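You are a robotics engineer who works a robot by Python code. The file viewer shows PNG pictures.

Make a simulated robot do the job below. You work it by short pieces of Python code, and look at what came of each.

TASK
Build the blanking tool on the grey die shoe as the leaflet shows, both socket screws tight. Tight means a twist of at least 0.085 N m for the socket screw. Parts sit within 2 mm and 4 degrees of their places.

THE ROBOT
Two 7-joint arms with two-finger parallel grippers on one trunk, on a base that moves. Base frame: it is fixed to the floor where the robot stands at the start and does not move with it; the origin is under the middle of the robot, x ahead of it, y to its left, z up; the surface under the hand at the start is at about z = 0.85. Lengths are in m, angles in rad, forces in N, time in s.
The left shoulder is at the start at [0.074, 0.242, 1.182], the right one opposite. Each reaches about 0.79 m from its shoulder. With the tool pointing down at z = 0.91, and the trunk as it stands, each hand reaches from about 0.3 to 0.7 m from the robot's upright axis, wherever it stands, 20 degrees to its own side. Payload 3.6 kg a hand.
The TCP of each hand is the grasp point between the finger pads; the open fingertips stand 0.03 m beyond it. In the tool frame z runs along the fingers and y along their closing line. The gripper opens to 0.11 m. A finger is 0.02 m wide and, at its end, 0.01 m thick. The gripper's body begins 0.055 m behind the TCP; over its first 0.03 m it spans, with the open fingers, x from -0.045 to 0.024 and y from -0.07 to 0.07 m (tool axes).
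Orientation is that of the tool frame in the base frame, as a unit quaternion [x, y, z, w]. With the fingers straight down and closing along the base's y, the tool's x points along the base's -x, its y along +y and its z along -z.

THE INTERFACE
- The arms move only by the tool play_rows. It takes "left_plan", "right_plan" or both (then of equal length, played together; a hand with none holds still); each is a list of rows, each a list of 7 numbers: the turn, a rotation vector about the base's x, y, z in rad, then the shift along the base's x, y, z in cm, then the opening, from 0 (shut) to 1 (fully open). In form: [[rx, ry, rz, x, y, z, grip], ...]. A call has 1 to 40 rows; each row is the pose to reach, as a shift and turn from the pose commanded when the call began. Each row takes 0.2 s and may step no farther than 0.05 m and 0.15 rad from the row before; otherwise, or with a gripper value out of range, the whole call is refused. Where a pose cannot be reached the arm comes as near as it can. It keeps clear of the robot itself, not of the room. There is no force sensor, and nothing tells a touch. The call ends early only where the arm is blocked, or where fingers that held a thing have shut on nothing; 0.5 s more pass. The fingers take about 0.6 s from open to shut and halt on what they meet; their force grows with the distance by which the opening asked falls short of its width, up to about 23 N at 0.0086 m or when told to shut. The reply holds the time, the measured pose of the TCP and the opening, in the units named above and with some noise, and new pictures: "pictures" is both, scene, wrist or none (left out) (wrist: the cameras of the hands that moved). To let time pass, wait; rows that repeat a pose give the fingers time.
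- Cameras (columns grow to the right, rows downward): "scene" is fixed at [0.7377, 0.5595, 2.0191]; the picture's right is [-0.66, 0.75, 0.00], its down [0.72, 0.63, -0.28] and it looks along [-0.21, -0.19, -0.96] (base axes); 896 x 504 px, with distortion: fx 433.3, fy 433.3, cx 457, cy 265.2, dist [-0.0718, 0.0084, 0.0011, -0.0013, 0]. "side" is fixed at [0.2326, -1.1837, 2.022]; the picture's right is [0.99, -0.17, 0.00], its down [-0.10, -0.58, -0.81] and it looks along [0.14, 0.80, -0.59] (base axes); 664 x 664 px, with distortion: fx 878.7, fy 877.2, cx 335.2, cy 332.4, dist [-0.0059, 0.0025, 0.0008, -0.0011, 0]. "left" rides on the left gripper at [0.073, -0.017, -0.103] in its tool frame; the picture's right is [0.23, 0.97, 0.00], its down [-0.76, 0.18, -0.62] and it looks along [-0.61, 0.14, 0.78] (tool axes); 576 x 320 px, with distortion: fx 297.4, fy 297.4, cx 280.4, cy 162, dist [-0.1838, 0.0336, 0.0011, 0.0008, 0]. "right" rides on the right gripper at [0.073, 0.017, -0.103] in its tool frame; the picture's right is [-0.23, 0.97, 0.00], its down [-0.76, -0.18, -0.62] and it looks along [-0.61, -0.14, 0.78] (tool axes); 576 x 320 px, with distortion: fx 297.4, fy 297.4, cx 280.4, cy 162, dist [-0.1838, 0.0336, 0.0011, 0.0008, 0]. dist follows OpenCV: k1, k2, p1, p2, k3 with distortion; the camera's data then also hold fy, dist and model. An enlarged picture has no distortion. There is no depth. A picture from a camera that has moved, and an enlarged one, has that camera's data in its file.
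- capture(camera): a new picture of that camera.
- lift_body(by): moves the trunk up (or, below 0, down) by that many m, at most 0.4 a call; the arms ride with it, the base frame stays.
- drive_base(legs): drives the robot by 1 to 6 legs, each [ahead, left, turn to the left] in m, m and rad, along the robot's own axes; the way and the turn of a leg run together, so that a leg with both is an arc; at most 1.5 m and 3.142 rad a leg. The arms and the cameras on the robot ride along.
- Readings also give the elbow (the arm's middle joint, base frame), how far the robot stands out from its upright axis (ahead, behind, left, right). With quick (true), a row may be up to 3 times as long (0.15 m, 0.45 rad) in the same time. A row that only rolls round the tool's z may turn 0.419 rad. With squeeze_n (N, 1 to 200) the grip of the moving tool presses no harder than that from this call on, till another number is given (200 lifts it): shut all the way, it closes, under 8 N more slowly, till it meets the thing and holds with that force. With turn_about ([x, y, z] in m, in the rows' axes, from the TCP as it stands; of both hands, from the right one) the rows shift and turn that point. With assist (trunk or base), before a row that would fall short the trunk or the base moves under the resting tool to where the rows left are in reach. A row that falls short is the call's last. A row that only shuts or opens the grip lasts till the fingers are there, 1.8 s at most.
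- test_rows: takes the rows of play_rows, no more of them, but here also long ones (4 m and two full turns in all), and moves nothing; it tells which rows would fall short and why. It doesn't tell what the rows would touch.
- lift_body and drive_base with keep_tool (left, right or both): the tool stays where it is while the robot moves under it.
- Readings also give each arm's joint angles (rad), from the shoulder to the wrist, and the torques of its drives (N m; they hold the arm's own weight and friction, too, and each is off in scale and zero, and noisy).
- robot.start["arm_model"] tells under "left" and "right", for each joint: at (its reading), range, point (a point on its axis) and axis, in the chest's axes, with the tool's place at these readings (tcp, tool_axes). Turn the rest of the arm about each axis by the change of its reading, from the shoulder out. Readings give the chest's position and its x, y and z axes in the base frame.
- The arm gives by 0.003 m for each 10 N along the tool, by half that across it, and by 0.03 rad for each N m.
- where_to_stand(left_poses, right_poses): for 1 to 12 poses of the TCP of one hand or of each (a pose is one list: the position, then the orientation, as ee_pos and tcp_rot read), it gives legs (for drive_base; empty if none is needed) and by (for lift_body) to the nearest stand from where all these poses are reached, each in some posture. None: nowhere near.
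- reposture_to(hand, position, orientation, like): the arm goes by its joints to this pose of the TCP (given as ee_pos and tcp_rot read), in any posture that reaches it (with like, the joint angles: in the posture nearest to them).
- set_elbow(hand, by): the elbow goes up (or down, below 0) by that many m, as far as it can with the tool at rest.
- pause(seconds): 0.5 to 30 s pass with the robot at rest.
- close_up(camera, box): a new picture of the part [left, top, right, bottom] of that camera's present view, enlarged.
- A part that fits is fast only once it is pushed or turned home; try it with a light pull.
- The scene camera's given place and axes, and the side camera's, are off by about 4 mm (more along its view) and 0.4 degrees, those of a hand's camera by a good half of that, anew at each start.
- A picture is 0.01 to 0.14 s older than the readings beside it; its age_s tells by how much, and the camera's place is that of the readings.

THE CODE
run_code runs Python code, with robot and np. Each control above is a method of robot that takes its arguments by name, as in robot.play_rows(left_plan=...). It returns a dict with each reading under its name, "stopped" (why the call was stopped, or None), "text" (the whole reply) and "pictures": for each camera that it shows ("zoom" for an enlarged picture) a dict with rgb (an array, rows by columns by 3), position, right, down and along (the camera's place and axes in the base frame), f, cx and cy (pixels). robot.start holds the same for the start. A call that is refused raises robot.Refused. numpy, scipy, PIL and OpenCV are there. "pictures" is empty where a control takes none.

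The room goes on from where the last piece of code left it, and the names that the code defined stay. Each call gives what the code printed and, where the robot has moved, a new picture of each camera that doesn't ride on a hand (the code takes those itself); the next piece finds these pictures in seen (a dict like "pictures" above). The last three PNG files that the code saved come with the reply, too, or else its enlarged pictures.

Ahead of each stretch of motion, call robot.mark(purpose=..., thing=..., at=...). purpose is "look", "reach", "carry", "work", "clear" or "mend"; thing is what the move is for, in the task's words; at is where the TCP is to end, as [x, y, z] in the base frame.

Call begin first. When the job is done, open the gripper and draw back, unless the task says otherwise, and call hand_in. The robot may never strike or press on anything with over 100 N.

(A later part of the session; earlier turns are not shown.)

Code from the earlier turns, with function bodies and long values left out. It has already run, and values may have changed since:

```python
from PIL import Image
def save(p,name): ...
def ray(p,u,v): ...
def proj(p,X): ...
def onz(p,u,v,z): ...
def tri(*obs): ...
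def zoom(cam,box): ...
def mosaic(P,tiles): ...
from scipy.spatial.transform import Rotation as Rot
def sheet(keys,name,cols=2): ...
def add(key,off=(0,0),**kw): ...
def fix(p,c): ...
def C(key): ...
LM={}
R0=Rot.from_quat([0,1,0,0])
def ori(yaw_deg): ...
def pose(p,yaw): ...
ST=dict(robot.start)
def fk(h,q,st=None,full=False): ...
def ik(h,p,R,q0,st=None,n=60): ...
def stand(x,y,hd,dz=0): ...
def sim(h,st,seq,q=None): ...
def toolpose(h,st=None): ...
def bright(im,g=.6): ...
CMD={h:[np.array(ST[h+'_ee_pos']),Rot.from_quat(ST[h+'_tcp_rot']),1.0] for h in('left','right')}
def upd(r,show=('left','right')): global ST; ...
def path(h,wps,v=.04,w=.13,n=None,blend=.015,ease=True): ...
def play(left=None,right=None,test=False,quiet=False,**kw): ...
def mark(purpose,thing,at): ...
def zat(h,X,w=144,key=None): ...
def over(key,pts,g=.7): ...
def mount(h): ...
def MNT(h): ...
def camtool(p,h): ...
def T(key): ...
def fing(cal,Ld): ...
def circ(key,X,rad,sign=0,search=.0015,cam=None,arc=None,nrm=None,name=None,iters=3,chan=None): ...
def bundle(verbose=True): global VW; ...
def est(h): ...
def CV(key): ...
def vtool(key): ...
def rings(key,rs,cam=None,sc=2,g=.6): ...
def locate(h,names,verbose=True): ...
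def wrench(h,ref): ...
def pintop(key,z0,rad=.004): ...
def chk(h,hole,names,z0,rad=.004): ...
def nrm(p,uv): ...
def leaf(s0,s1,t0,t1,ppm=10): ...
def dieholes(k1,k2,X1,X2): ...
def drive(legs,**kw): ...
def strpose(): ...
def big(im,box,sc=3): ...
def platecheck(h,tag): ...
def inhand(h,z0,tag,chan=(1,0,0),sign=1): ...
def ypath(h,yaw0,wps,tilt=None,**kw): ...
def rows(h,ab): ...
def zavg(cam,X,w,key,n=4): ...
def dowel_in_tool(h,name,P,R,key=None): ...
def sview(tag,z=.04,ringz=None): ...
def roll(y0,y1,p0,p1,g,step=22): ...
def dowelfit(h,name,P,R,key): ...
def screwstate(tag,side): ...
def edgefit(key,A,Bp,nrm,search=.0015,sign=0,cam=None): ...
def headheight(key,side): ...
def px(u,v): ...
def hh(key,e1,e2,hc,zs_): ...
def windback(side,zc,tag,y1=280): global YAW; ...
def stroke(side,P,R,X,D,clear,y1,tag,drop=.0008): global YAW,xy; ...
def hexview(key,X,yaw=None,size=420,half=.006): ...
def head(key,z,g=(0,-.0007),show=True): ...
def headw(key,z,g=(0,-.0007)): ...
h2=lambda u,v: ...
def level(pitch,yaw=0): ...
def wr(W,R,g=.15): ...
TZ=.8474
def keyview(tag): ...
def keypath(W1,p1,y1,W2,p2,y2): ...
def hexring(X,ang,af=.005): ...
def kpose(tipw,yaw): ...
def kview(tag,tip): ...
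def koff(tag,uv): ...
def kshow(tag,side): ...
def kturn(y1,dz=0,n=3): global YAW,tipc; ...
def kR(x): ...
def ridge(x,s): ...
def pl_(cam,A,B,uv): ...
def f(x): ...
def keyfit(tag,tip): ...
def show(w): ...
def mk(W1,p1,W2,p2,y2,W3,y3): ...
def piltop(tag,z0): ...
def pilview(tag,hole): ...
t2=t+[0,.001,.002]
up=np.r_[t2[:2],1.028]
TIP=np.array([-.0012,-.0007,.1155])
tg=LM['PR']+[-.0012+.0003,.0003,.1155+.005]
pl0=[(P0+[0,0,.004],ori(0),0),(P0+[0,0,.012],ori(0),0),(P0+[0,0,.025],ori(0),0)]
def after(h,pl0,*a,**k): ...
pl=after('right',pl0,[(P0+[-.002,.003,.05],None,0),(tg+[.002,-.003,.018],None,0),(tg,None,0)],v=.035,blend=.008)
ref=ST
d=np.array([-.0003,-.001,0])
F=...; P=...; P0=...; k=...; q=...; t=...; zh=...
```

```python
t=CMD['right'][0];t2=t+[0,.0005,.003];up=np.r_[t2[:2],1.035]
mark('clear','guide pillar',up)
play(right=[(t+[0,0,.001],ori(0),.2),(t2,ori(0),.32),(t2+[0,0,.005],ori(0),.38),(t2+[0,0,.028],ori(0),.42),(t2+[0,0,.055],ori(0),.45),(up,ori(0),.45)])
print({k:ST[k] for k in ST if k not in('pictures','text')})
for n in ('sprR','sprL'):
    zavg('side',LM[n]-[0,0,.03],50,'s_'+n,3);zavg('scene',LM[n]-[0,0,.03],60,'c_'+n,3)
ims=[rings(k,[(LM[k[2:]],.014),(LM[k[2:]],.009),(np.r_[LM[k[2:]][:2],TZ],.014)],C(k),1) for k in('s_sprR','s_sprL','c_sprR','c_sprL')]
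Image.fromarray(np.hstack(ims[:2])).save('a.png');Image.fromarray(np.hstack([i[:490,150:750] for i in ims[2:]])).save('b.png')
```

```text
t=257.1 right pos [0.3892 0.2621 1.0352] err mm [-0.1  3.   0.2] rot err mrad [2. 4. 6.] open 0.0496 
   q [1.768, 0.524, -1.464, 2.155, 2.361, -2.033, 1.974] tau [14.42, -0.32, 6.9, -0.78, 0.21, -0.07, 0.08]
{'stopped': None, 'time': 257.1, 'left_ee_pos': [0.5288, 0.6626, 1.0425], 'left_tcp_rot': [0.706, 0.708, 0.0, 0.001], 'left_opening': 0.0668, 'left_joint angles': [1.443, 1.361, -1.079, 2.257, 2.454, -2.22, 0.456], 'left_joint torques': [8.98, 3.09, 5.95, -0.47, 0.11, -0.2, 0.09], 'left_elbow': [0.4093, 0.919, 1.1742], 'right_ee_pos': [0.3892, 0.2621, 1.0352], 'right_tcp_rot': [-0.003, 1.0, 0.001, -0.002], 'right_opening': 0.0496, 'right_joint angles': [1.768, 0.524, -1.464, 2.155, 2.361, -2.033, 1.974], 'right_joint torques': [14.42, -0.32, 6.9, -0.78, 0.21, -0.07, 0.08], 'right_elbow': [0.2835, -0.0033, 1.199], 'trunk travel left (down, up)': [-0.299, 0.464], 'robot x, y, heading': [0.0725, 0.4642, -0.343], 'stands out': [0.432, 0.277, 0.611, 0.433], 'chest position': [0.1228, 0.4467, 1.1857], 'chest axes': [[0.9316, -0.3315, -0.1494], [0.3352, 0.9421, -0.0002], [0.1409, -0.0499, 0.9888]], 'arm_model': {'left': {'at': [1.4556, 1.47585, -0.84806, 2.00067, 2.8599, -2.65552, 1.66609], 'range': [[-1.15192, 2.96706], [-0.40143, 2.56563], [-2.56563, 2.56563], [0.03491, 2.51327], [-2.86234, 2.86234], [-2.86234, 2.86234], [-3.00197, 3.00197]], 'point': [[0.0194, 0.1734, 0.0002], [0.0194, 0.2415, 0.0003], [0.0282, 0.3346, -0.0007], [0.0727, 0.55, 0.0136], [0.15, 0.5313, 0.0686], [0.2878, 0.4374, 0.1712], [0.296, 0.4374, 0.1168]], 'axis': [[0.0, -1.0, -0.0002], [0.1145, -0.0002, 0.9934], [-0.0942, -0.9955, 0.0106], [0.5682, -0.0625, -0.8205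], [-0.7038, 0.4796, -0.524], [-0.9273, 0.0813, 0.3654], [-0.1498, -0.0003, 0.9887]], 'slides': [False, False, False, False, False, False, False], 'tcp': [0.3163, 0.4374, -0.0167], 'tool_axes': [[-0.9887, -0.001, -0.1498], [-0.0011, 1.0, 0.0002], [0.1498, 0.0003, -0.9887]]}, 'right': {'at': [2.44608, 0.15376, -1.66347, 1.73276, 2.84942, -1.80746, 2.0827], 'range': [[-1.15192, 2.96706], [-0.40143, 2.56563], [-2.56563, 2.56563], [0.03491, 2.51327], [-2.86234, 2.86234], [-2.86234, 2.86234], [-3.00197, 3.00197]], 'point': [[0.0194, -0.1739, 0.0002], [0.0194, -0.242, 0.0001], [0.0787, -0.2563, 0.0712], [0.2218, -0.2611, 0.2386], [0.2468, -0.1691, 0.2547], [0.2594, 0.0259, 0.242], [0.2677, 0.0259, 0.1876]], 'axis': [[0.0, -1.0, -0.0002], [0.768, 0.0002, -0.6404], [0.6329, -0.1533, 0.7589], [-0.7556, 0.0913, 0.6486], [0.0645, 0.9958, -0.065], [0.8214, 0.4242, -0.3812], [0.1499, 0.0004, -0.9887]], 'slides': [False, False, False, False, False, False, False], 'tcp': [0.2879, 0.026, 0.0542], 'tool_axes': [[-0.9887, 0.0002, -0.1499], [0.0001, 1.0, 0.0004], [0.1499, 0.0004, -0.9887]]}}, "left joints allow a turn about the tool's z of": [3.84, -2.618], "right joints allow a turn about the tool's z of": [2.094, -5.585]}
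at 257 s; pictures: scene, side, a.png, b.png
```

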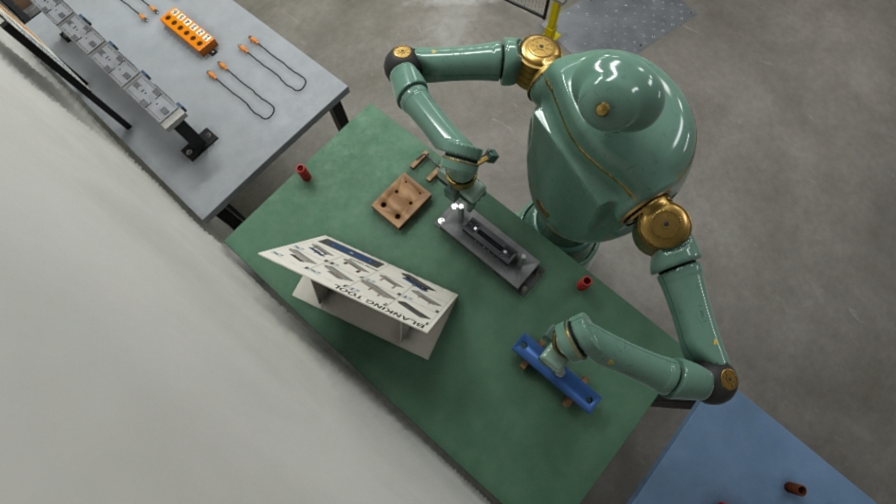

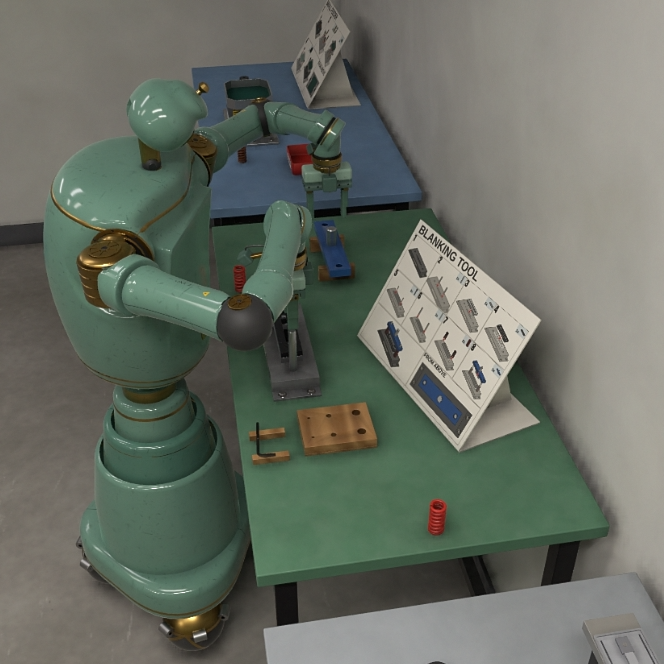

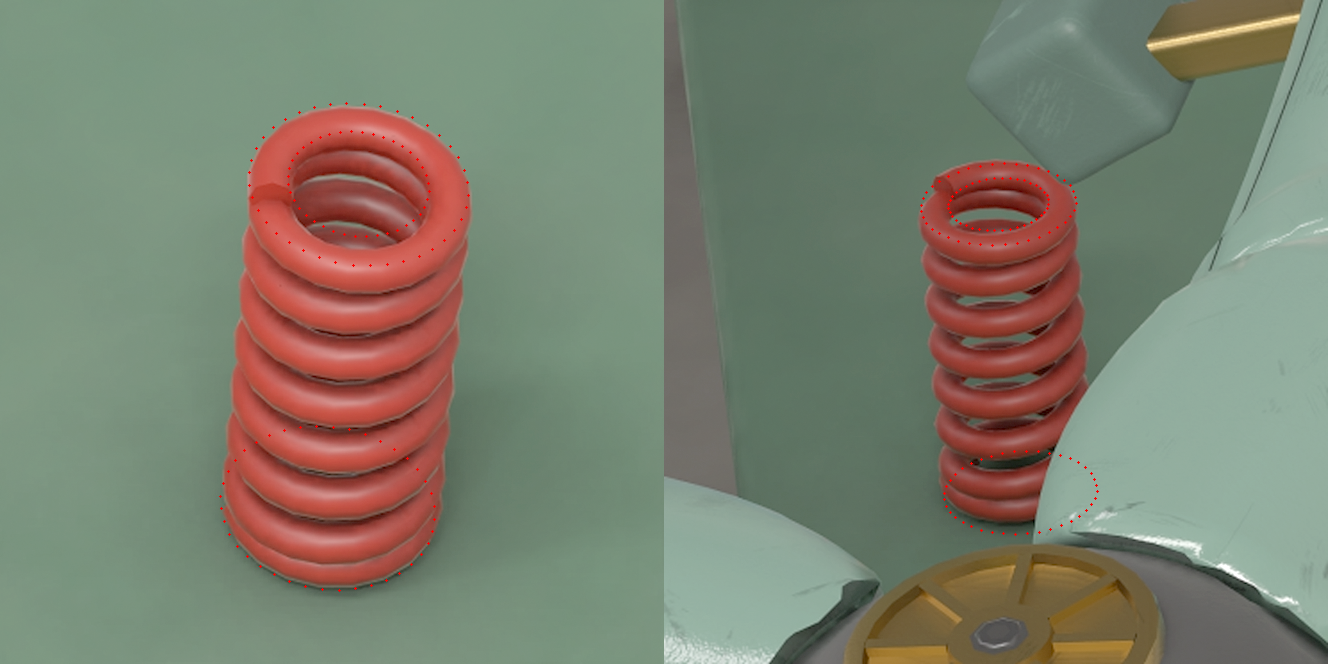

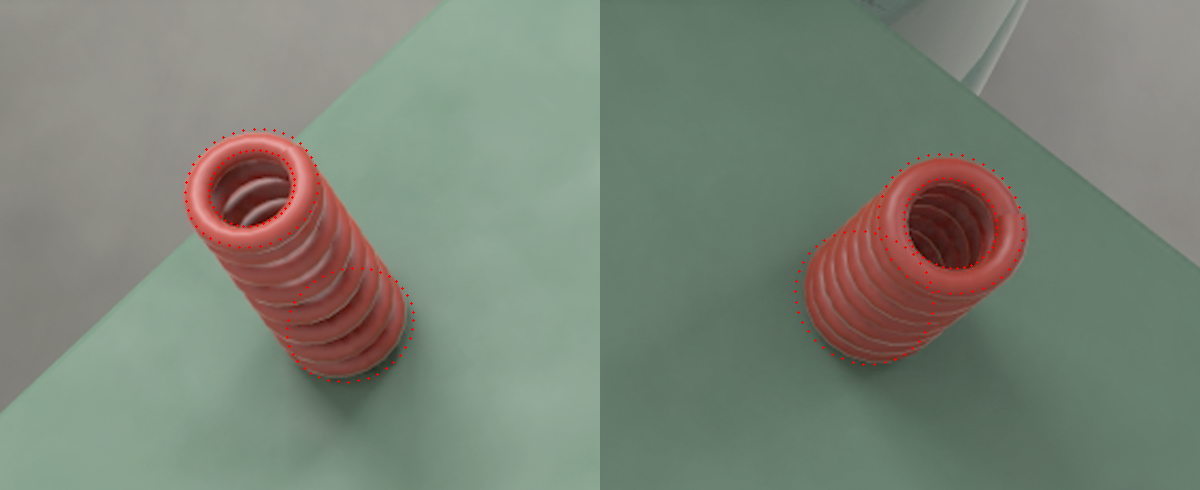

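```python
for A in [(.04,.27,0),(.05,.25,0),(.05,.29,-3)]:
    st=stand(*A);print(A)
    sim('right',st,[('overspr',[.58,-.191,.98],-15),('spr',[.58,-.191,.915],-15),('overPR',[.39,.259,1.06],0),('PR',[.39,.259,.946],0)])
    sim('left',st,[('overspr',[.309,.63,.98],-45),('spr',[.309,.63,.915],-45),('overPL',[.39,.467,1.06],0),('PL',[.39,.467,.946],0),('overPL',[.39,.467,1.04],0),('blue',[.548,.714,.94],0),('up',[.548,.714,1.08],0),('over',[.39,.363,1.08],0),('down',[.39,.363,.99],0)])
print(robot.start['stands out'])
```

```text
(0.04, 0.27, 0)
right overspr [ 1.51  1.04 -1.28  1.28  2.11 -2.02  1.16] 0.0 elbow [ 0.2933 -0.2265  1.1513]
right spr [ 1.38  1.02 -1.27  1.25  1.98 -1.84  1.05] 0.0 elbow [ 0.293  -0.2224  1.1255]
right overPR [ 1.88  0.28 -1.49  2.03  2.41 -1.98  2.42] 0.0 elbow [ 0.4176 -0.0286  1.231 ]
right PR [ 1.59  0.28 -1.6   2.05  2.05 -1.92  2.39] 0.2 elbow [ 0.4187 -0.0291  1.1391]
left overspr [ 1.59  1.71 -1.5   2.51  2.14 -1.85  0.61] 11.3 elbow [0.101  0.8251 1.1848]
left spr [ 2.43  1.77 -2.56  2.51  1.83 -1.82  0.6 ] 1.2 elbow [0.0935 0.8208 1.1317]
left overPL [ 2.64  0.75 -2.34  2.34  2.4  -1.33  1.6 ] 0.0 elbow [0.2766 0.7085 1.3625]
left PL [ 2.32  0.68 -2.44  2.36  1.9  -1.1   1.76] 0.0 elbow [0.3352 0.6948 1.306 ]
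left overPL [ 2.6   0.74 -2.36  2.36  2.31 -1.28  1.62] 0.0 elbow [0.2865 0.7067 1.3552]
left blue [ 2.18  1.01 -2.43  1.49  2.25 -1.35  0.68] 0.0 elbow [0.2859 0.7667 1.2413]
left up [ 2.49  0.99 -2.44  1.45  2.52 -1.74  0.79] 0.0 elbow [0.2636 0.7623 1.295 ]
left over [ 2.62  0.39 -2.18  2.19  2.56 -1.21  1.69] 0.0 elbow [0.3127 0.6084 1.4028]
left down [ 2.44  0.3  -2.3   2.24  2.2  -0.97  1.8 ] 0.0 elbow [0.3563 0.5821 1.3663]
(0.05, 0.25, 0)
right overspr [ 1.51  1.06 -1.29  1.39  2.13 -2.02  1.24] 0.0 elbow [ 0.2973 -0.2507  1.1522]
right spr [ 1.37  1.04 -1.29  1.36  1.98 -1.83  1.13] 0.0 elbow [ 0.2968 -0.2469  1.1266]
right overPR [ 1.88  0.21 -1.49  2.01  2.41 -1.96  2.45] 0.0 elbow [ 0.4303 -0.0273  1.2339]
right PR [ 1.6   0.21 -1.61  2.02  2.05 -1.9   2.43] 0.2 elbow [ 0.4325 -0.0273  1.1421]
left overspr [ 1.5   1.8  -1.43  2.51  2.12 -1.8   0.49] 8.9 elbow [0.0815 0.8022 1.1942]
left spr [ 2.17  1.84 -2.3   2.51  1.83 -1.8   0.5 ] 0.1 elbow [0.0754 0.7984 1.136 ]
left overPL [ 2.67  0.84 -2.36  2.39  2.39 -1.39  1.61] 0.0 elbow [0.2705 0.7109 1.3503]
left PL [ 2.33  0.79 -2.45  2.41  1.87 -1.16  1.75] 0.0 elbow [0.3275 0.7011 1.2945]
left overPL [ 2.62  0.83 -2.38  2.4   2.3  -1.34  1.62] 0.0 elbow [0.28   0.7098 1.343 ]
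left blue [ 2.19  1.07 -2.43  1.49  2.24 -1.37  0.65] 0.0 elbow [0.2823 0.7562 1.2372]
left up [ 2.51  1.04 -2.44  1.45  2.5  -1.77  0.77] 0.0 elbow [0.2616 0.752  1.2883]
left over [ 2.63  0.47 -2.19  2.26  2.53 -1.23  1.71] 0.0 elbow [0.3142 0.6107 1.3994]
left down [ 2.44  0.37 -2.31  2.31  2.15 -1.    1.83] 0.0 elbow [0.3611 0.586  1.3623]
(0.05, 0.29, -3)
right overspr [ 1.51  0.98 -1.26  1.22  2.1  -2.04  1.11] 0.0 elbow [ 0.2918 -0.2088  1.149 ]
right spr [ 1.38  0.96 -1.25  1.18  1.97 -1.86  1.  ] 0.0 elbow [ 0.2913 -0.2043  1.1219]
right overPR [ 1.88  0.28 -1.48  2.06  2.42 -1.98  2.39] 0.0 elbow [ 0.4112 -0.0291  1.2309]
right PR [ 1.58  0.28 -1.6   2.08  2.05 -1.92  2.37] 0.0 elbow [ 0.4121 -0.0297  1.1378]
left overspr [ 2.55  1.83 -2.36  2.51  2.31 -2.19  0.8 ] 34.5 elbow [0.126  0.8353 1.1216]
left spr [ 2.43  1.85 -2.57  2.51  1.86 -1.88  0.63] 23.4 elbow [0.1142 0.8336 1.116 ]
left overPL [ 2.74  0.7  -2.42  2.41  2.41 -1.22  1.63] 0.0 elbow [0.2955 0.7058 1.3836]
left PL [ 2.4   0.61 -2.54  2.43  1.84 -0.97  1.85] 0.0 elbow [0.3656 0.6806 1.3299]
left overPL [ 2.69  0.68 -2.45  2.43  2.31 -1.16  1.65] 0.0 elbow [0.3068 0.7015 1.3781]
left blue [ 2.28  1.11 -2.51  1.63  2.19 -1.35  0.78] 0.0 elbow [0.2931 0.7917 1.2433]
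left up [ 2.62  1.08 -2.52  1.6   2.49 -1.75  0.9 ] 0.0 elbow [0.2692 0.7887 1.2924]
left over [ 2.65  0.38 -2.18  2.24  2.56 -1.18  1.76] 0.0 elbow [0.3337 0.6103 1.4097]
left down [ 2.47  0.27 -2.31  2.29  2.19 -0.92  1.88] 0.0 elbow [0.3772 0.5766 1.375 ]
[0.415, 0.277, 0.616, 0.314]
at 257 s; pictures: none, as the robot has not moved
```

```python
for A in [(.0,.255,0),(.01,.255,2)]:
    st=stand(*A);print(A)
    sim('right',st,[('overspr',[.58,-.191,.98],-15),('spr',[.58,-.191,.915],-15),('overPR',[.39,.259,1.06],0),('PR',[.39,.259,.946],0)])
    sim('left',st,[('overspr',[.309,.63,.98],-30),('spr',[.309,.63,.915],-30),('overPL',[.39,.467,1.06],0),('PL',[.39,.467,.946],0),('overPL',[.39,.467,1.04],0),('blue',[.548,.714,.94],0),('up',[.548,.714,1.08],0),('over',[.39,.363,1.08],0),('down',[.39,.363,.99],0)])
```

```text
(0.0, 0.255, 0)
right overspr [ 1.54  0.88 -1.26  1.07  2.07 -2.04  1.11] 0.1 elbow [ 0.2918 -0.2091  1.1492]
right spr [ 1.41  0.86 -1.25  1.03  1.95 -1.86  1.  ] 0.0 elbow [ 0.2912 -0.2038  1.1208]
right overPR [ 1.86  0.23 -1.49  1.86  2.4  -2.01  2.31] 0.0 elbow [ 0.3808 -0.0293  1.2253]
right PR [ 1.58  0.23 -1.57  1.87  2.05 -1.93  2.26] 0.2 elbow [ 0.3807 -0.0304  1.137 ]
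left overspr [ 1.28  1.64 -1.19  2.41  2.12 -1.83  0.82] 0.2 elbow [0.083  0.8101 1.1885]
left spr [ 1.17  1.6  -1.33  2.37  1.83 -1.6   0.75] 0.1 elbow [0.0935 0.8097 1.1767]
left overPL [ 1.74  0.93 -1.34  2.2   2.5  -2.2   2.06] 0.0 elbow [0.2833 0.7296 1.1914]
left PL [ 1.37  0.93 -1.33  2.22  2.06 -2.04  1.93] 0.2 elbow [0.2721 0.7308 1.1166]
left overPL [ 1.67  0.93 -1.34  2.21  2.42 -2.17  2.04] 0.1 elbow [0.2824 0.7306 1.1774]
left blue [ 1.31  0.97 -1.06  1.23  1.97 -2.02  0.86] 0.0 elbow [0.26   0.7402 1.1152]
left up [ 1.66  0.97 -1.15  1.19  2.34 -2.45  1.14] 0.0 elbow [0.2736 0.7383 1.1811]
left over [ 1.86  0.59 -1.42  2.08  2.51 -2.11  2.24] 0.0 elbow [0.3461 0.6455 1.2242]
left down [ 1.61  0.6  -1.45  2.13  2.21 -2.05  2.21] 0.1 elbow [0.3468 0.6481 1.1543]
(0.01, 0.255, 2)
right overspr [ 1.52  0.99 -1.27  1.19  2.1  -2.03  1.15] 0.1 elbow [ 0.2928 -0.2224  1.151 ]
right spr [ 1.39  0.97 -1.27  1.15  1.97 -1.84  1.04] 0.0 elbow [ 0.2924 -0.2179  1.1242]
right overPR [ 1.86  0.27 -1.49  1.93  2.4  -2.    2.36] 0.0 elbow [ 0.3985 -0.0295  1.2273]
right PR [ 1.58  0.28 -1.58  1.94  2.05 -1.92  2.32] 0.2 elbow [ 0.3989 -0.0304  1.1381]
left overspr [ 1.28  1.6  -1.18  2.42  2.13 -1.85  0.85] 0.2 elbow [0.0847 0.8126 1.1835]
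left spr [ 1.16  1.56 -1.32  2.38  1.83 -1.63  0.77] 0.1 elbow [0.0937 0.8121 1.171 ]
left overPL [ 1.75  0.89 -1.36  2.2   2.49 -2.18  2.06] 0.0 elbow [0.2857 0.7311 1.1939]
left PL [ 1.39  0.89 -1.35  2.22  2.06 -2.04  1.94] 0.2 elbow [0.275  0.732  1.1162]
left overPL [ 1.69  0.89 -1.35  2.22  2.42 -2.16  2.05] 0.1 elbow [0.285  0.7321 1.1796]
left blue [ 1.32  0.94 -1.07  1.24  1.97 -2.03  0.88] 0.0 elbow [0.2604 0.743  1.1136]
left up [ 1.67  0.94 -1.16  1.21  2.35 -2.44  1.14] 0.0 elbow [0.2737 0.7418 1.1817]
left over [ 1.87  0.55 -1.43  2.08  2.51 -2.1   2.24] 0.0 elbow [0.348  0.6462 1.2274]
left down [ 1.62  0.55 -1.47  2.13  2.21 -2.04  2.21] 0.1 elbow [0.3496 0.6487 1.1567]
at 257 s; pictures: none, as the robot has not moved
```

```python
x,y,hd=ST['robot x, y, heading'];th=-hd
d=Rot.from_euler('z',-hd-th/2).apply([0-x,.255-y,0])[:2]/np.sinc(th/2/np.pi);print(d,th)
mark('reach','spring',[.368,.17,1.035]);r=drive([[float(d[0]),float(d[1]),float(th)]]);print(r['stopped'])
for h in CMD: print(h,CMD[h][0],(CMD[h][1]*R0.inv()).as_rotvec(degrees=True))
```

```text
[-0.0359 -0.2196] 0.343
t=259.2 left pos [0.3646 0.5988 1.043 ] err mm [-3.1  2.7  3. ] rot err mrad [-0.7 -4.4  0.7] open 0.0668 
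   q [1.443, 1.361, -1.079, 2.258, 2.456, -2.22, 0.456] tau [8.76, 2.79, 5.36, -0.87, 0.05, -0.11, 0.05]
t=259.2 right pos [0.3661 0.1731 1.0371] err mm [-2.6  1.9  2.1] rot err mrad [1.3 4.3 5.8] open 0.0496 
   q [1.77, 0.525, -1.464, 2.155, 2.363, -2.035, 1.972] tau [14.01, 0.04, 6.75, -0.42, 0.08, 0.05, 0.03]
[-0.0017, 0.2581, -0.003] [0.0549, 0.2592, 1.185]
None
left [0.3677 0.5961 1.04  ] [  0.       0.     -70.3419]
right [0.3687 0.1712 1.035 ] [ 0.      0.     19.4775]
at 259 s; pictures: scene, side
```

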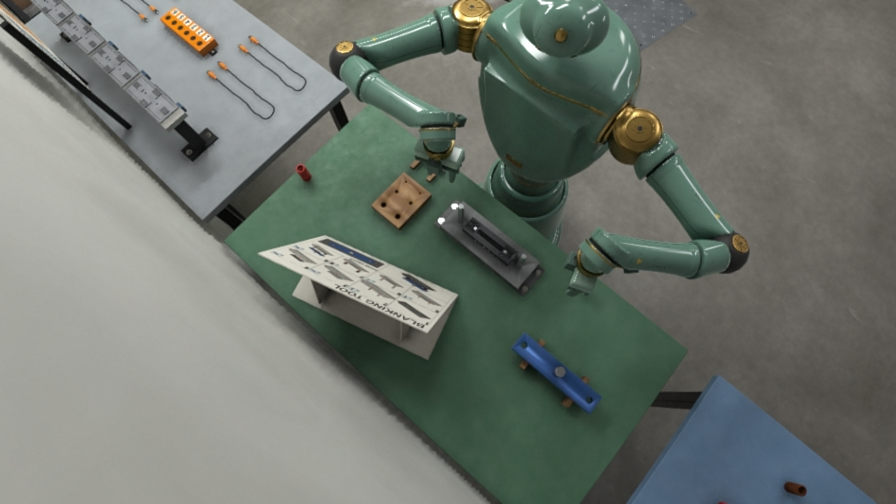

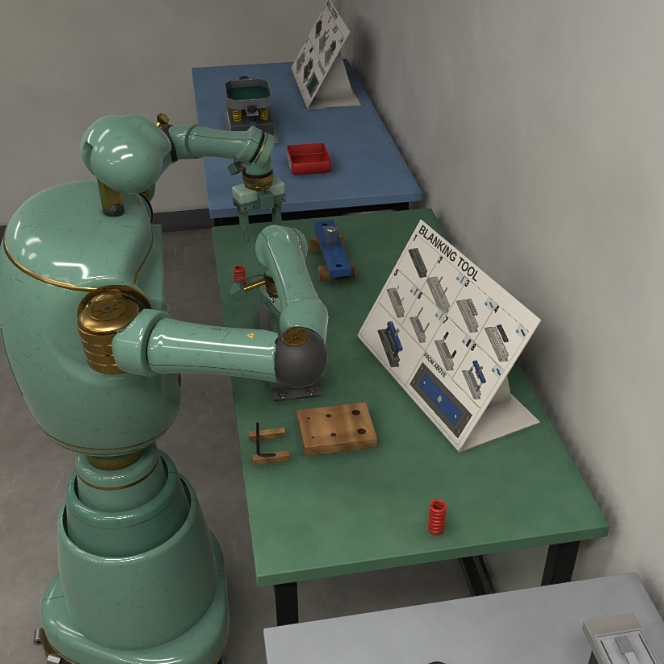

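```python
tr=np.r_[LM['sprR'][:2]+[.002,0],.953];tl=np.r_[LM['sprL'][:2]+[.002,-.001],.953]
pr=path('right',[(tr+[-.003,.005,.025],ori(0),.45),(tr,ori(0),.45)],v=.042,blend=.008)
pl=path('left',[(tl+[0,0,.02],ori(-30),.45),(tl,ori(-30),.45)],n=len(pr),blend=.008)
r=play(left=pl,right=pr,test=True)
if 'every row' in r['text']:
    mark('reach','spring',tr);play(left=pl,right=pr)
def sprview(h,tag,zt,c=None,w=130):
    P,R=est(h);k=h[0]+tag+'_t';z0=P[2]-zt+.003;zavg(h,P+R.apply([0,0,z0+.02]),w,k,3)
    if c is None: c=[0,-.0007 if h=='right' else -.0002]
    return P,R,k,rings(k,[(np.r_[c,z0],.014),(np.r_[c,z0],.0085),(np.r_[c,z0+.055],.014)],T(k),2)
o=[sprview(h,'93',.9085) for h in('right','left')]
Image.fromarray(np.vstack([q[3] for q in o])).save('a.png')
```

```text
13 rows: every row is in reach
t=262.4 left pos [0.3085 0.6328 0.9556] err mm [-2.8  3.6  2.6] rot err mrad [ 3.3 -3.   1.6] open 0.049 
   q [1.206, 1.635, -1.223, 2.407, 1.993, -1.726, 0.792] tau [5.75, 5.45, 4.97, 0.37, 0.05, -0.04, 0.0]
t=262.4 right pos [ 0.5797 -0.1896  0.9556] err mm [-1.9  1.3  2.6] rot err mrad [2. 2. 6.] open 0.0496 
   q [1.47, 0.869, -1.222, 1.054, 2.012, -1.99, 0.803] tau [16.37, 3.27, 5.92, 1.58, 0.02, 0.12, 0.08]
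 est [ 0.5796 -0.1899  0.9557] vs cmd mm [-1.9  0.9  2.7] fk [-3.2  0.6  2.5] rot [0.4 2.4 3.8]
 est [0.3081 0.633  0.9556] vs cmd mm [-3.2  3.8  2.6] fk [-3.6  2.5  2.2] rot [ 2.8 -3.4  1.2]
at 262 s; pictures: scene, side, a.png
```

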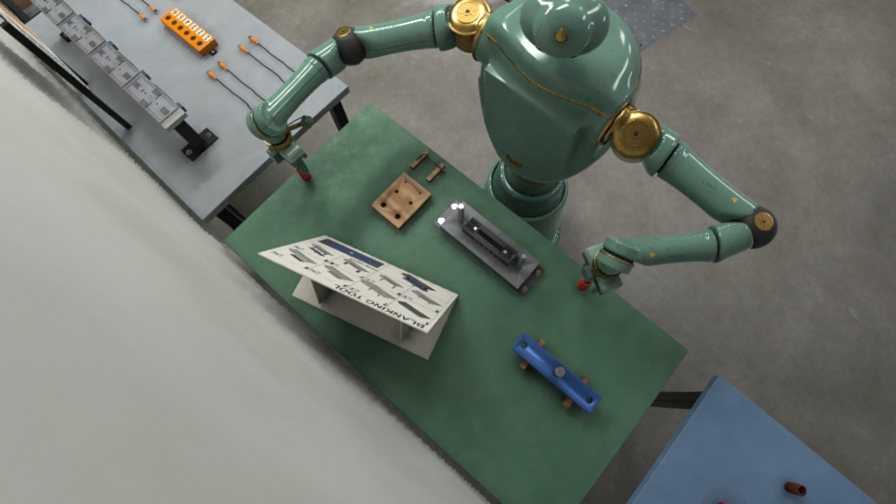

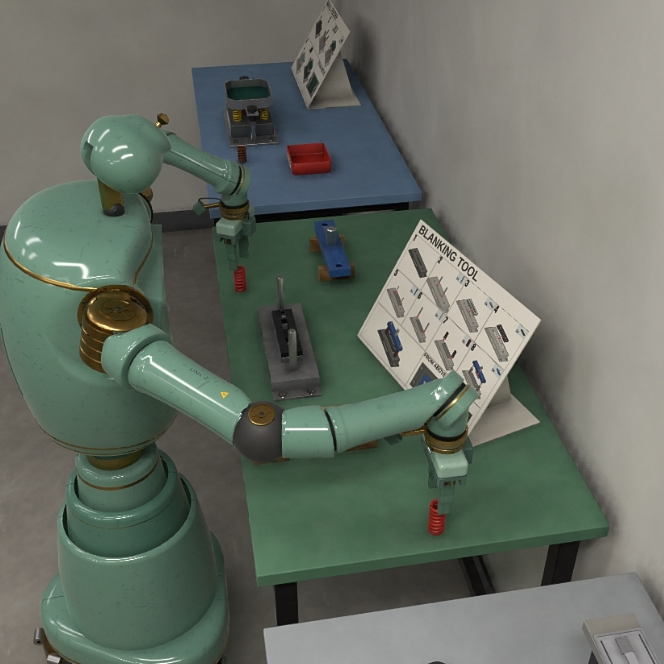

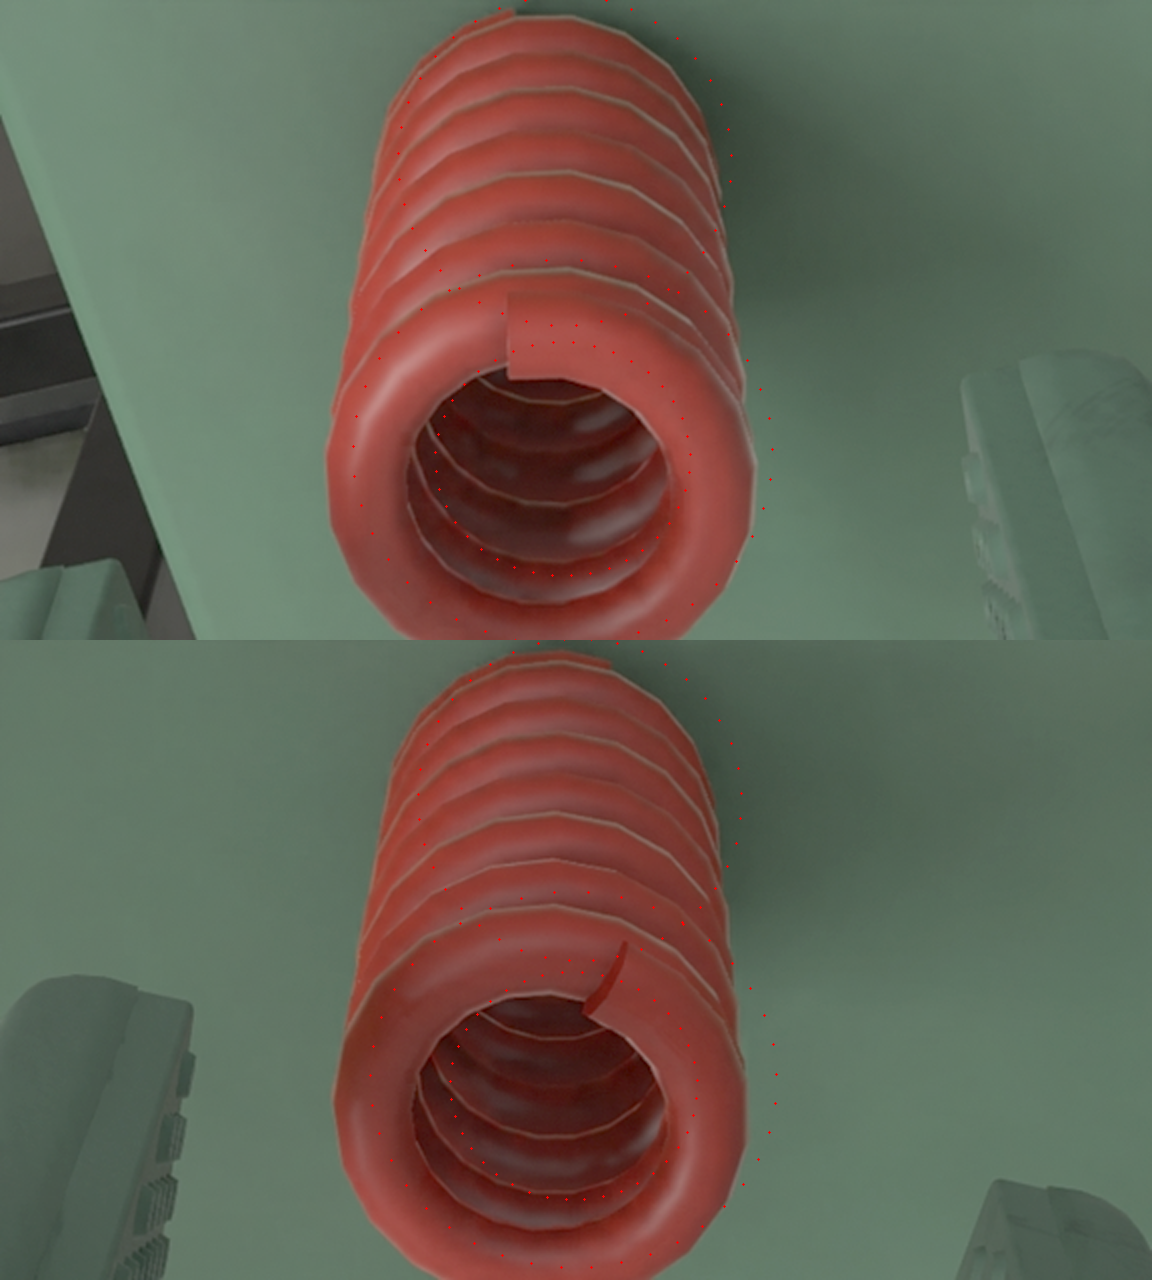

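```python
tr=CMD['right'][0]+ori(0).apply([-.0012,-.0016,0]);tr[2]=.9125
tl=CMD['left'][0]+ori(-30).apply([-.0021,-.0017,0]);tl[2]=.9125
mark('reach','spring',tr);play(left=path('left',[(tl,None,.39)],n=4),right=path('right',[(tr,None,.39)],n=4))
o=[sprview(h,'94',.9085,w=190) for h in('right','left')]
Image.fromarray(np.vstack([q[3] for q in o])).save('a.png')
```

```text
t=263.7 left pos [0.3083 0.6298 0.9138] err mm [-4.   3.1  1.3] rot err mrad [ 1.9 -0.5  1.6] open 0.0427 
   q [1.124, 1.592, -1.297, 2.377, 1.819, -1.606, 0.77] tau [5.92, 6.25, 5.03, 0.72, 0.03, -0.02, -0.02]
t=263.7 right pos [ 0.5791 -0.1913  0.9155] err mm [-3.7  1.2  3. ] rot err mrad [2. 4. 6.] open 0.0421 
   q [1.393, 0.848, -1.211, 1.009, 1.934, -1.883, 0.723] tau [16.8, 3.68, 5.86, 1.72, 0.01, 0.12, 0.12]
 est [ 0.579  -0.1913  0.9151] vs cmd mm [-3.7  1.2  2.6] fk [-4.2 -0.7  2.5] rot [1.2 3.7 4.2]
 est [0.3091 0.6299 0.9141] vs cmd mm [-3.2  3.2  1.6] fk [-4.5  2.4  1.4] rot [ 2.9 -0.8  0.6]
at 264 s; pictures: scene, side, a.png
```

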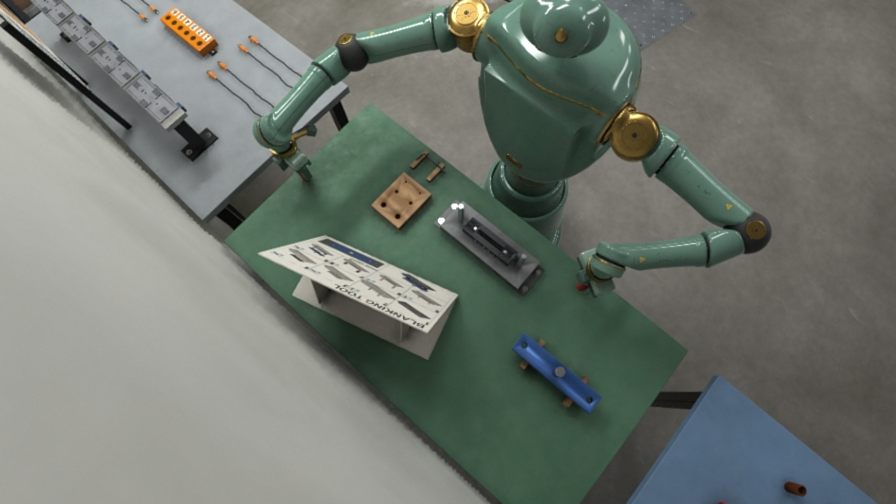

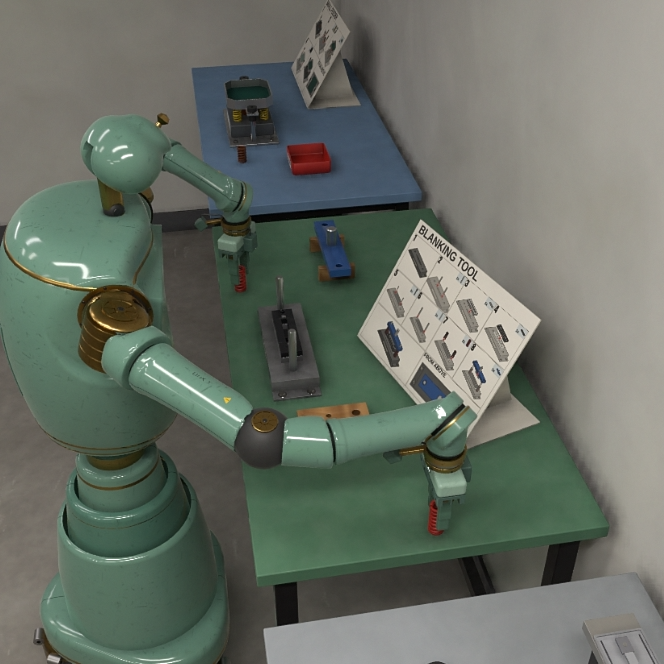

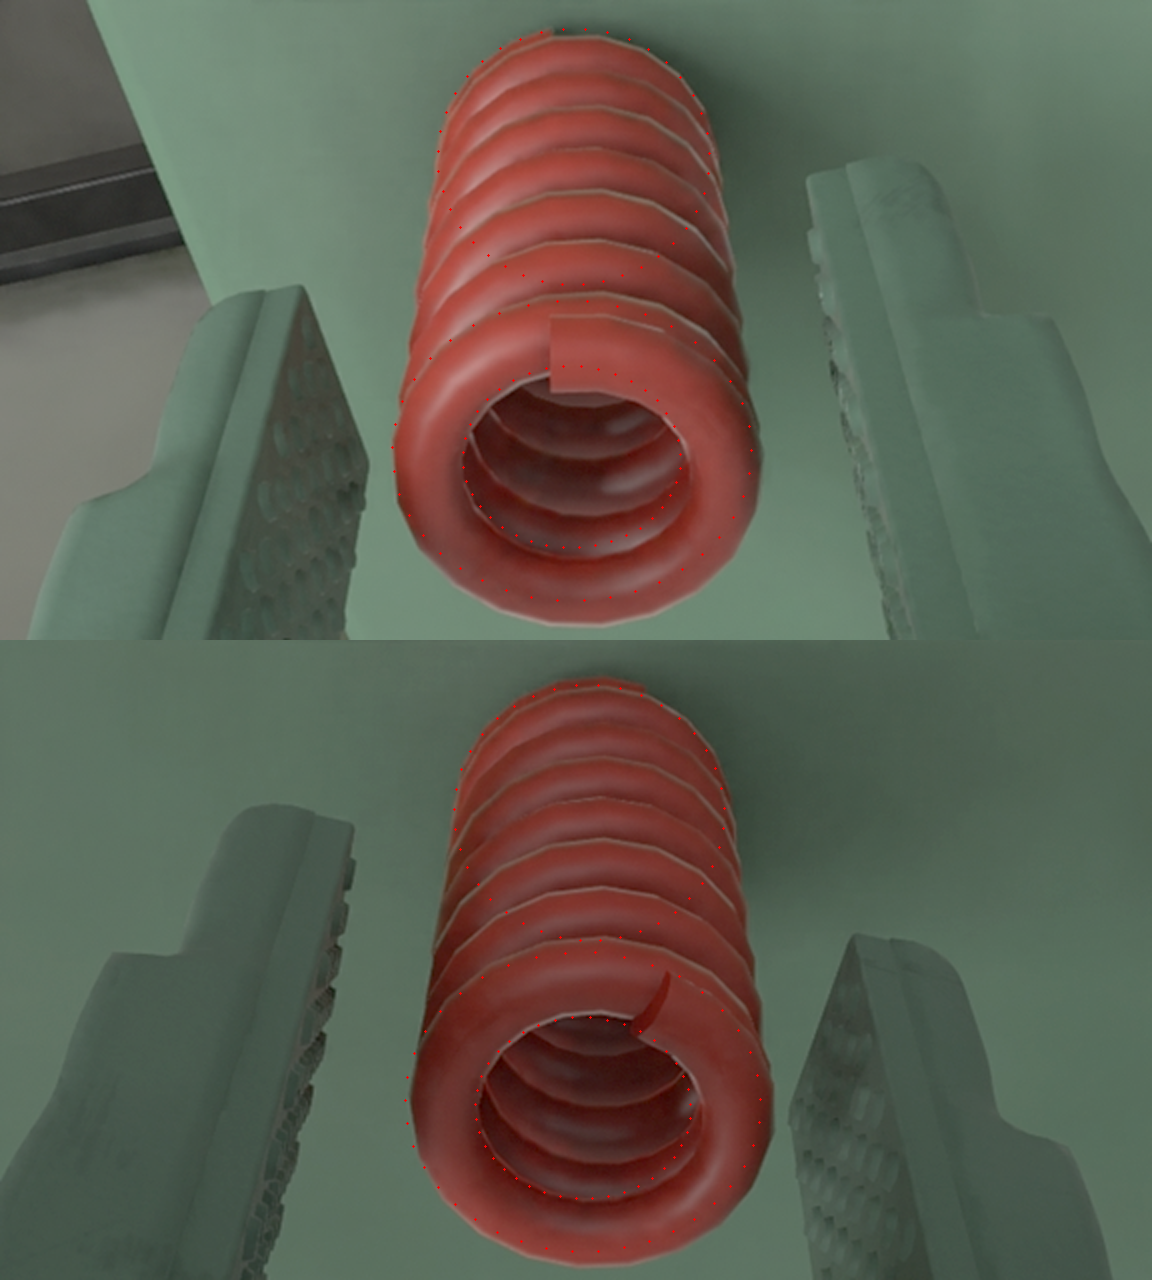

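```python
mark('reach','spring',tr);play(left=[(tl,ori(-30),0)],right=[(tr,ori(0),0)])
gr=np.r_[LM['PR'][:2]+[.002,-.001],1.052];gl=np.r_[LM['PL'][:2]+[.003,-.002],1.052]
pr=path('right',[(tr+[-.002,.004,.03],None,0),(gr+[.03,-.07,.012],None,0),(gr+[0,0,.014],None,0),(gr,None,0)],v=.042,blend=.008)
pl=path('left',[(tl+[.002,-.002,.04],None,0),(gl+[-.025,.06,.012],None,0),(gl+[0,0,.014],None,0),(gl,None,0)],n=len(pr),blend=.008)
r=play(left=pl,right=pr,test=True)
if 'every row' in r['text'] and min(ST['left_opening'],ST['right_opening'])>.02:
    mark('carry','spring',gr);play(left=pl,right=pr);ref=ST
PT={'right':np.r_[LM['PR'][:2],.9785],'left':np.r_[LM['PL'][:2],.9785]}
def sprpil(h,tag,c,zb):
    P,R=est(h);k=h[0]+tag+'_t';zavg(h,P+R.apply([0,0,.085]),220,k,3)
    B=P+R.apply(np.r_[c,zb]);print(h,' spring bottom - pillar top (reading)',(B-PT[h])*1000)
    f=lambda X:R.inv().apply(X-P)
    return P,R,k,rings(k,[(np.r_[c,zb-.003],.014),(f(np.r_[B[:2],.8785]),.008)],T(k),2,.7)
SPC={'right':([-.0005,-.0007],.0677),'left':([0,-.0002],.0667)}
o=[sprpil(h,'95',*SPC[h]) for h in('right','left')]
Image.fromarray(np.vstack([q[3] for q in o])).save('a.png')
for h in PT: zavg('side',PT[h],60,'s_'+h,2)
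Image.fromarray(np.hstack([rings('s_'+h,[(PT[h],.0064)],C('s_'+h),1) for h in PT])).save('b.png')
```

```text
t=264.4 left pos [0.3079 0.6298 0.914 ] err mm [-4.4  3.1  1.5] rot err mrad [ 1.9 -0.5  1.6] open 0.0281 
   q [1.124, 1.593, -1.295, 2.379, 1.819, -1.604, 0.77] tau [5.62, 6.24, 4.89, 0.67, 0.06, -0.09, -0.04]
t=264.4 right pos [ 0.5796 -0.1916  0.9152] err mm [-3.2  0.9  2.7] rot err mrad [0. 4. 2.] open 0.0279 
   q [1.393, 0.845, -1.211, 1.004, 1.934, -1.883, 0.721] tau [17.6, 3.16, 6.17, 1.05, 0.17, 0.0, 0.0]
15 rows: every row is in reach
t=268.6 left pos [0.39   0.4676 1.0547] err mm [-2.3  2.3  2.7] rot err mrad [-0.5 -1.9  1.6] open 0.0281 
   q [1.649, 0.913, -1.262, 2.208, 2.499, -2.26, 1.595] tau [12.75, 1.06, 5.75, -1.04, 0.05, -0.12, 0.02]
t=268.6 right pos [0.3913 0.2597 1.0533] err mm [-1.2  1.4  1.3] rot err mrad [0. 4. 2.] open 0.0279 
   q [1.857, 0.241, -1.515, 1.868, 2.377, -1.974, 2.278] tau [15.79, 1.03, 7.56, -1.12, 0.17, 0.04, 0.03]
 est [0.3909 0.2596 1.0537] vs cmd mm [-1.6  1.4  1.7] fk [-3.  -0.1  1. ] rot [0.5 4.6 1.4]
right  spring bottom - pillar top (reading) [ 0.584  -0.2789  7.452 ]
 est [0.3897 0.4678 1.0543] vs cmd mm [-2.6  2.6  2.3] fk [-3.1  1.7  1.8] rot [ 0.8 -1.5  1.7]
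left  spring bottom - pillar top (reading) [0.4301 0.4307 9.117 ]
at 269 s; pictures: scene, side, a.png, b.png
```

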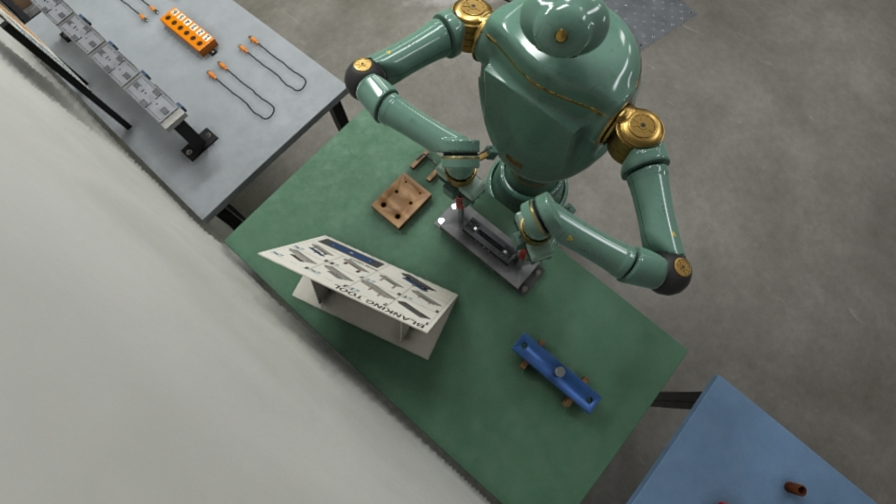

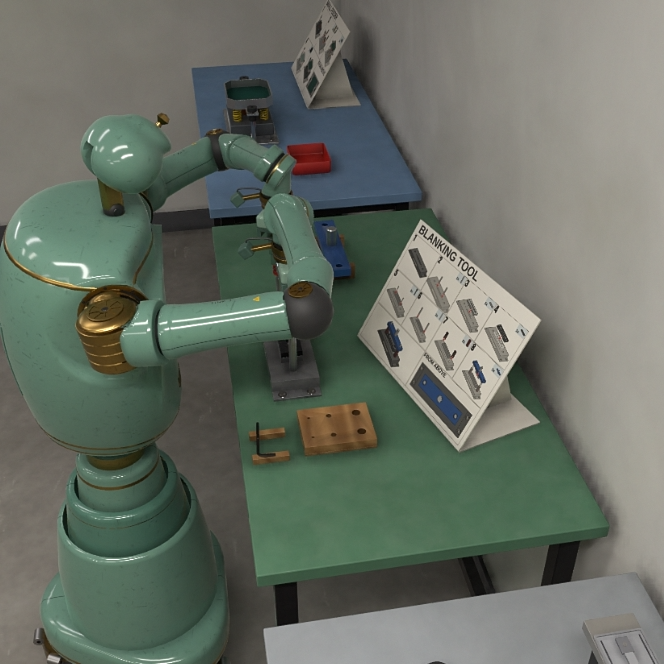

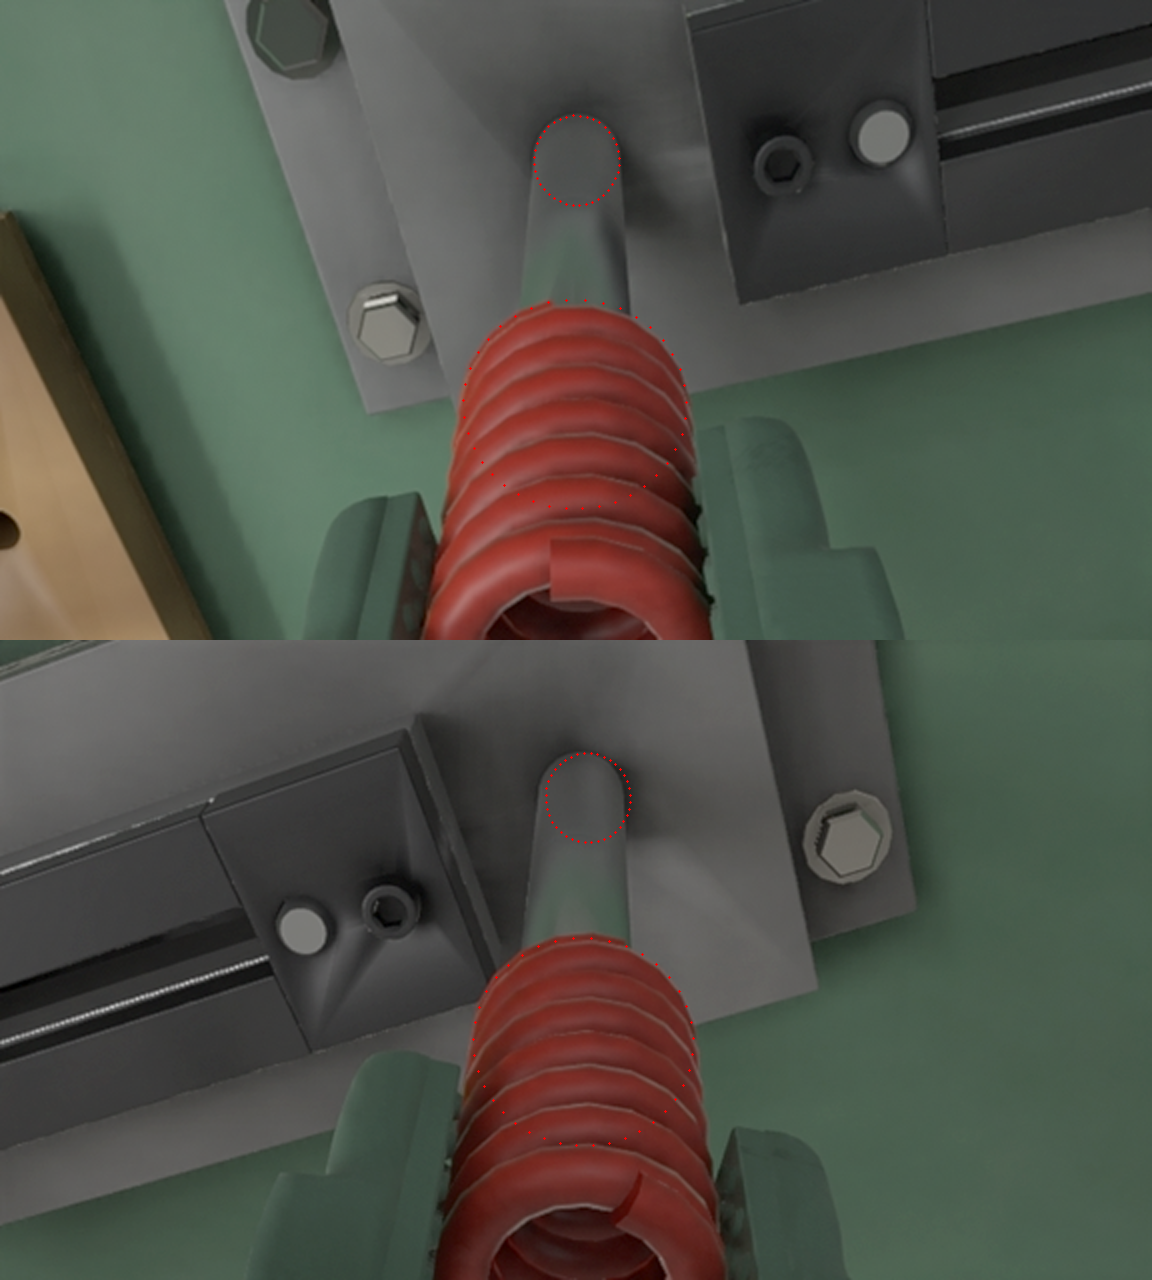

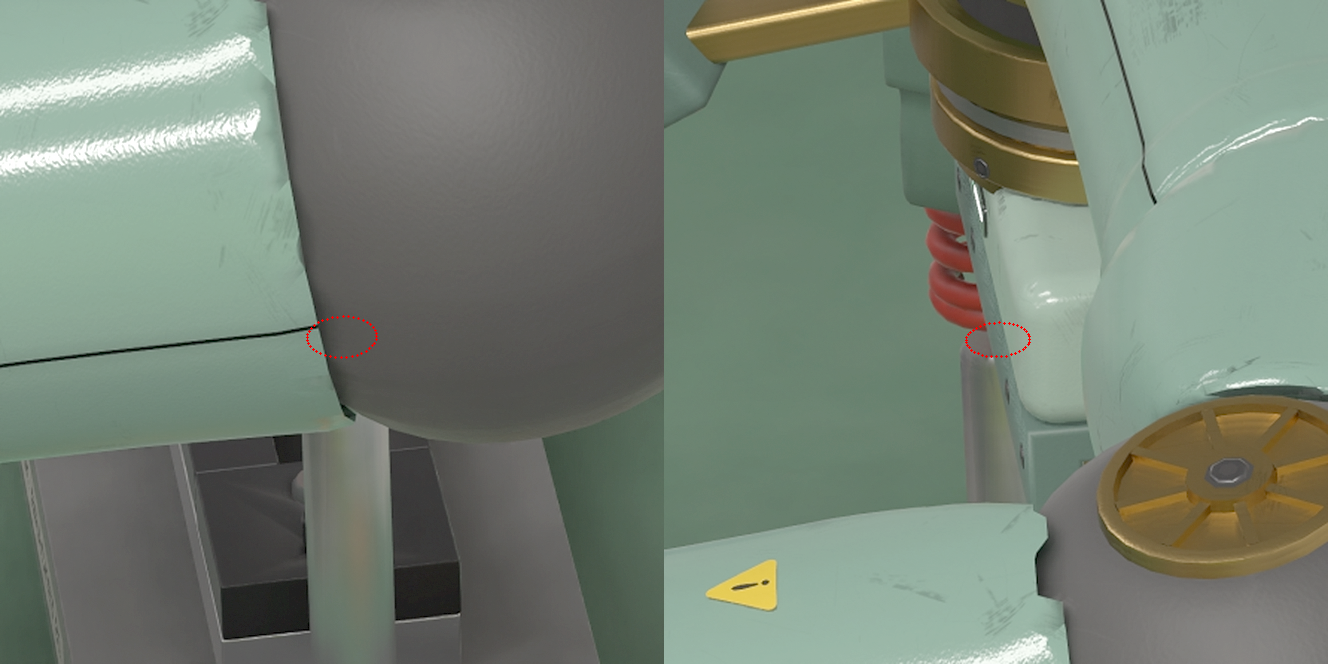

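```python
gl2=gl+ori(-30).apply([-.0002,-.001,0]);gr2=gr+[0,0,0]
mark('carry','spring',gr2+[0,0,-.022])
zs=(-.003,-.008,-.014,-.022)
play(left=[(gl2+[0,0,z],ori(-30),0) for z in zs],right=[(gr2+[0,0,z],ori(0),0) for z in zs])
Fr=wrench('right',ref);Fl=wrench('left',ref)
o=[sprpil(h,'96',*SPC[h]) for h in('right','left')]
Image.fromarray(np.vstack([q[3] for q in o])).save('a.png')
```

```text
t=269.8 left pos [0.3902 0.4678 1.0332] err mm [-1.7  3.5  3.2] rot err mrad [ 0.9 -4.4 -2.2] open 0.0281 
   q [1.581, 0.916, -1.26, 2.22, 2.417, -2.231, 1.571] tau [12.63, 1.9, 5.87, -0.48, 0.02, -0.04, 0.02]
t=269.8 right pos [0.3902 0.2585 1.0314] err mm [-2.3  0.2  1.4] rot err mrad [0. 4. 2.] open 0.0279 
   q [1.81, 0.244, -1.536, 1.881, 2.311, -1.95, 2.271] tau [15.4, 1.09, 7.8, -0.48, 0.07, 0.07, 0.02]
 force exerted ~ [-0.   0.3 -0.4]
 force exerted ~ [-0.8  0.9  0.4]
 est [0.3907 0.2587 1.0309] vs cmd mm [-1.8  0.4  0.9] fk [-2.7 -0.8  1. ] rot [-0.1  4.7  2.2]
right  spring bottom - pillar top (reading) [  0.372   -1.2729 -15.2986]
 est [0.3899 0.4681 1.0329] vs cmd mm [-2.1  3.8  2.9] fk [-2.4  2.6  2.6] rot [ 0.6 -3.5 -0.3]
left  spring bottom - pillar top (reading) [  0.7407   0.6784 -12.2591]
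at 270 s; pictures: scene, side, a.png
```

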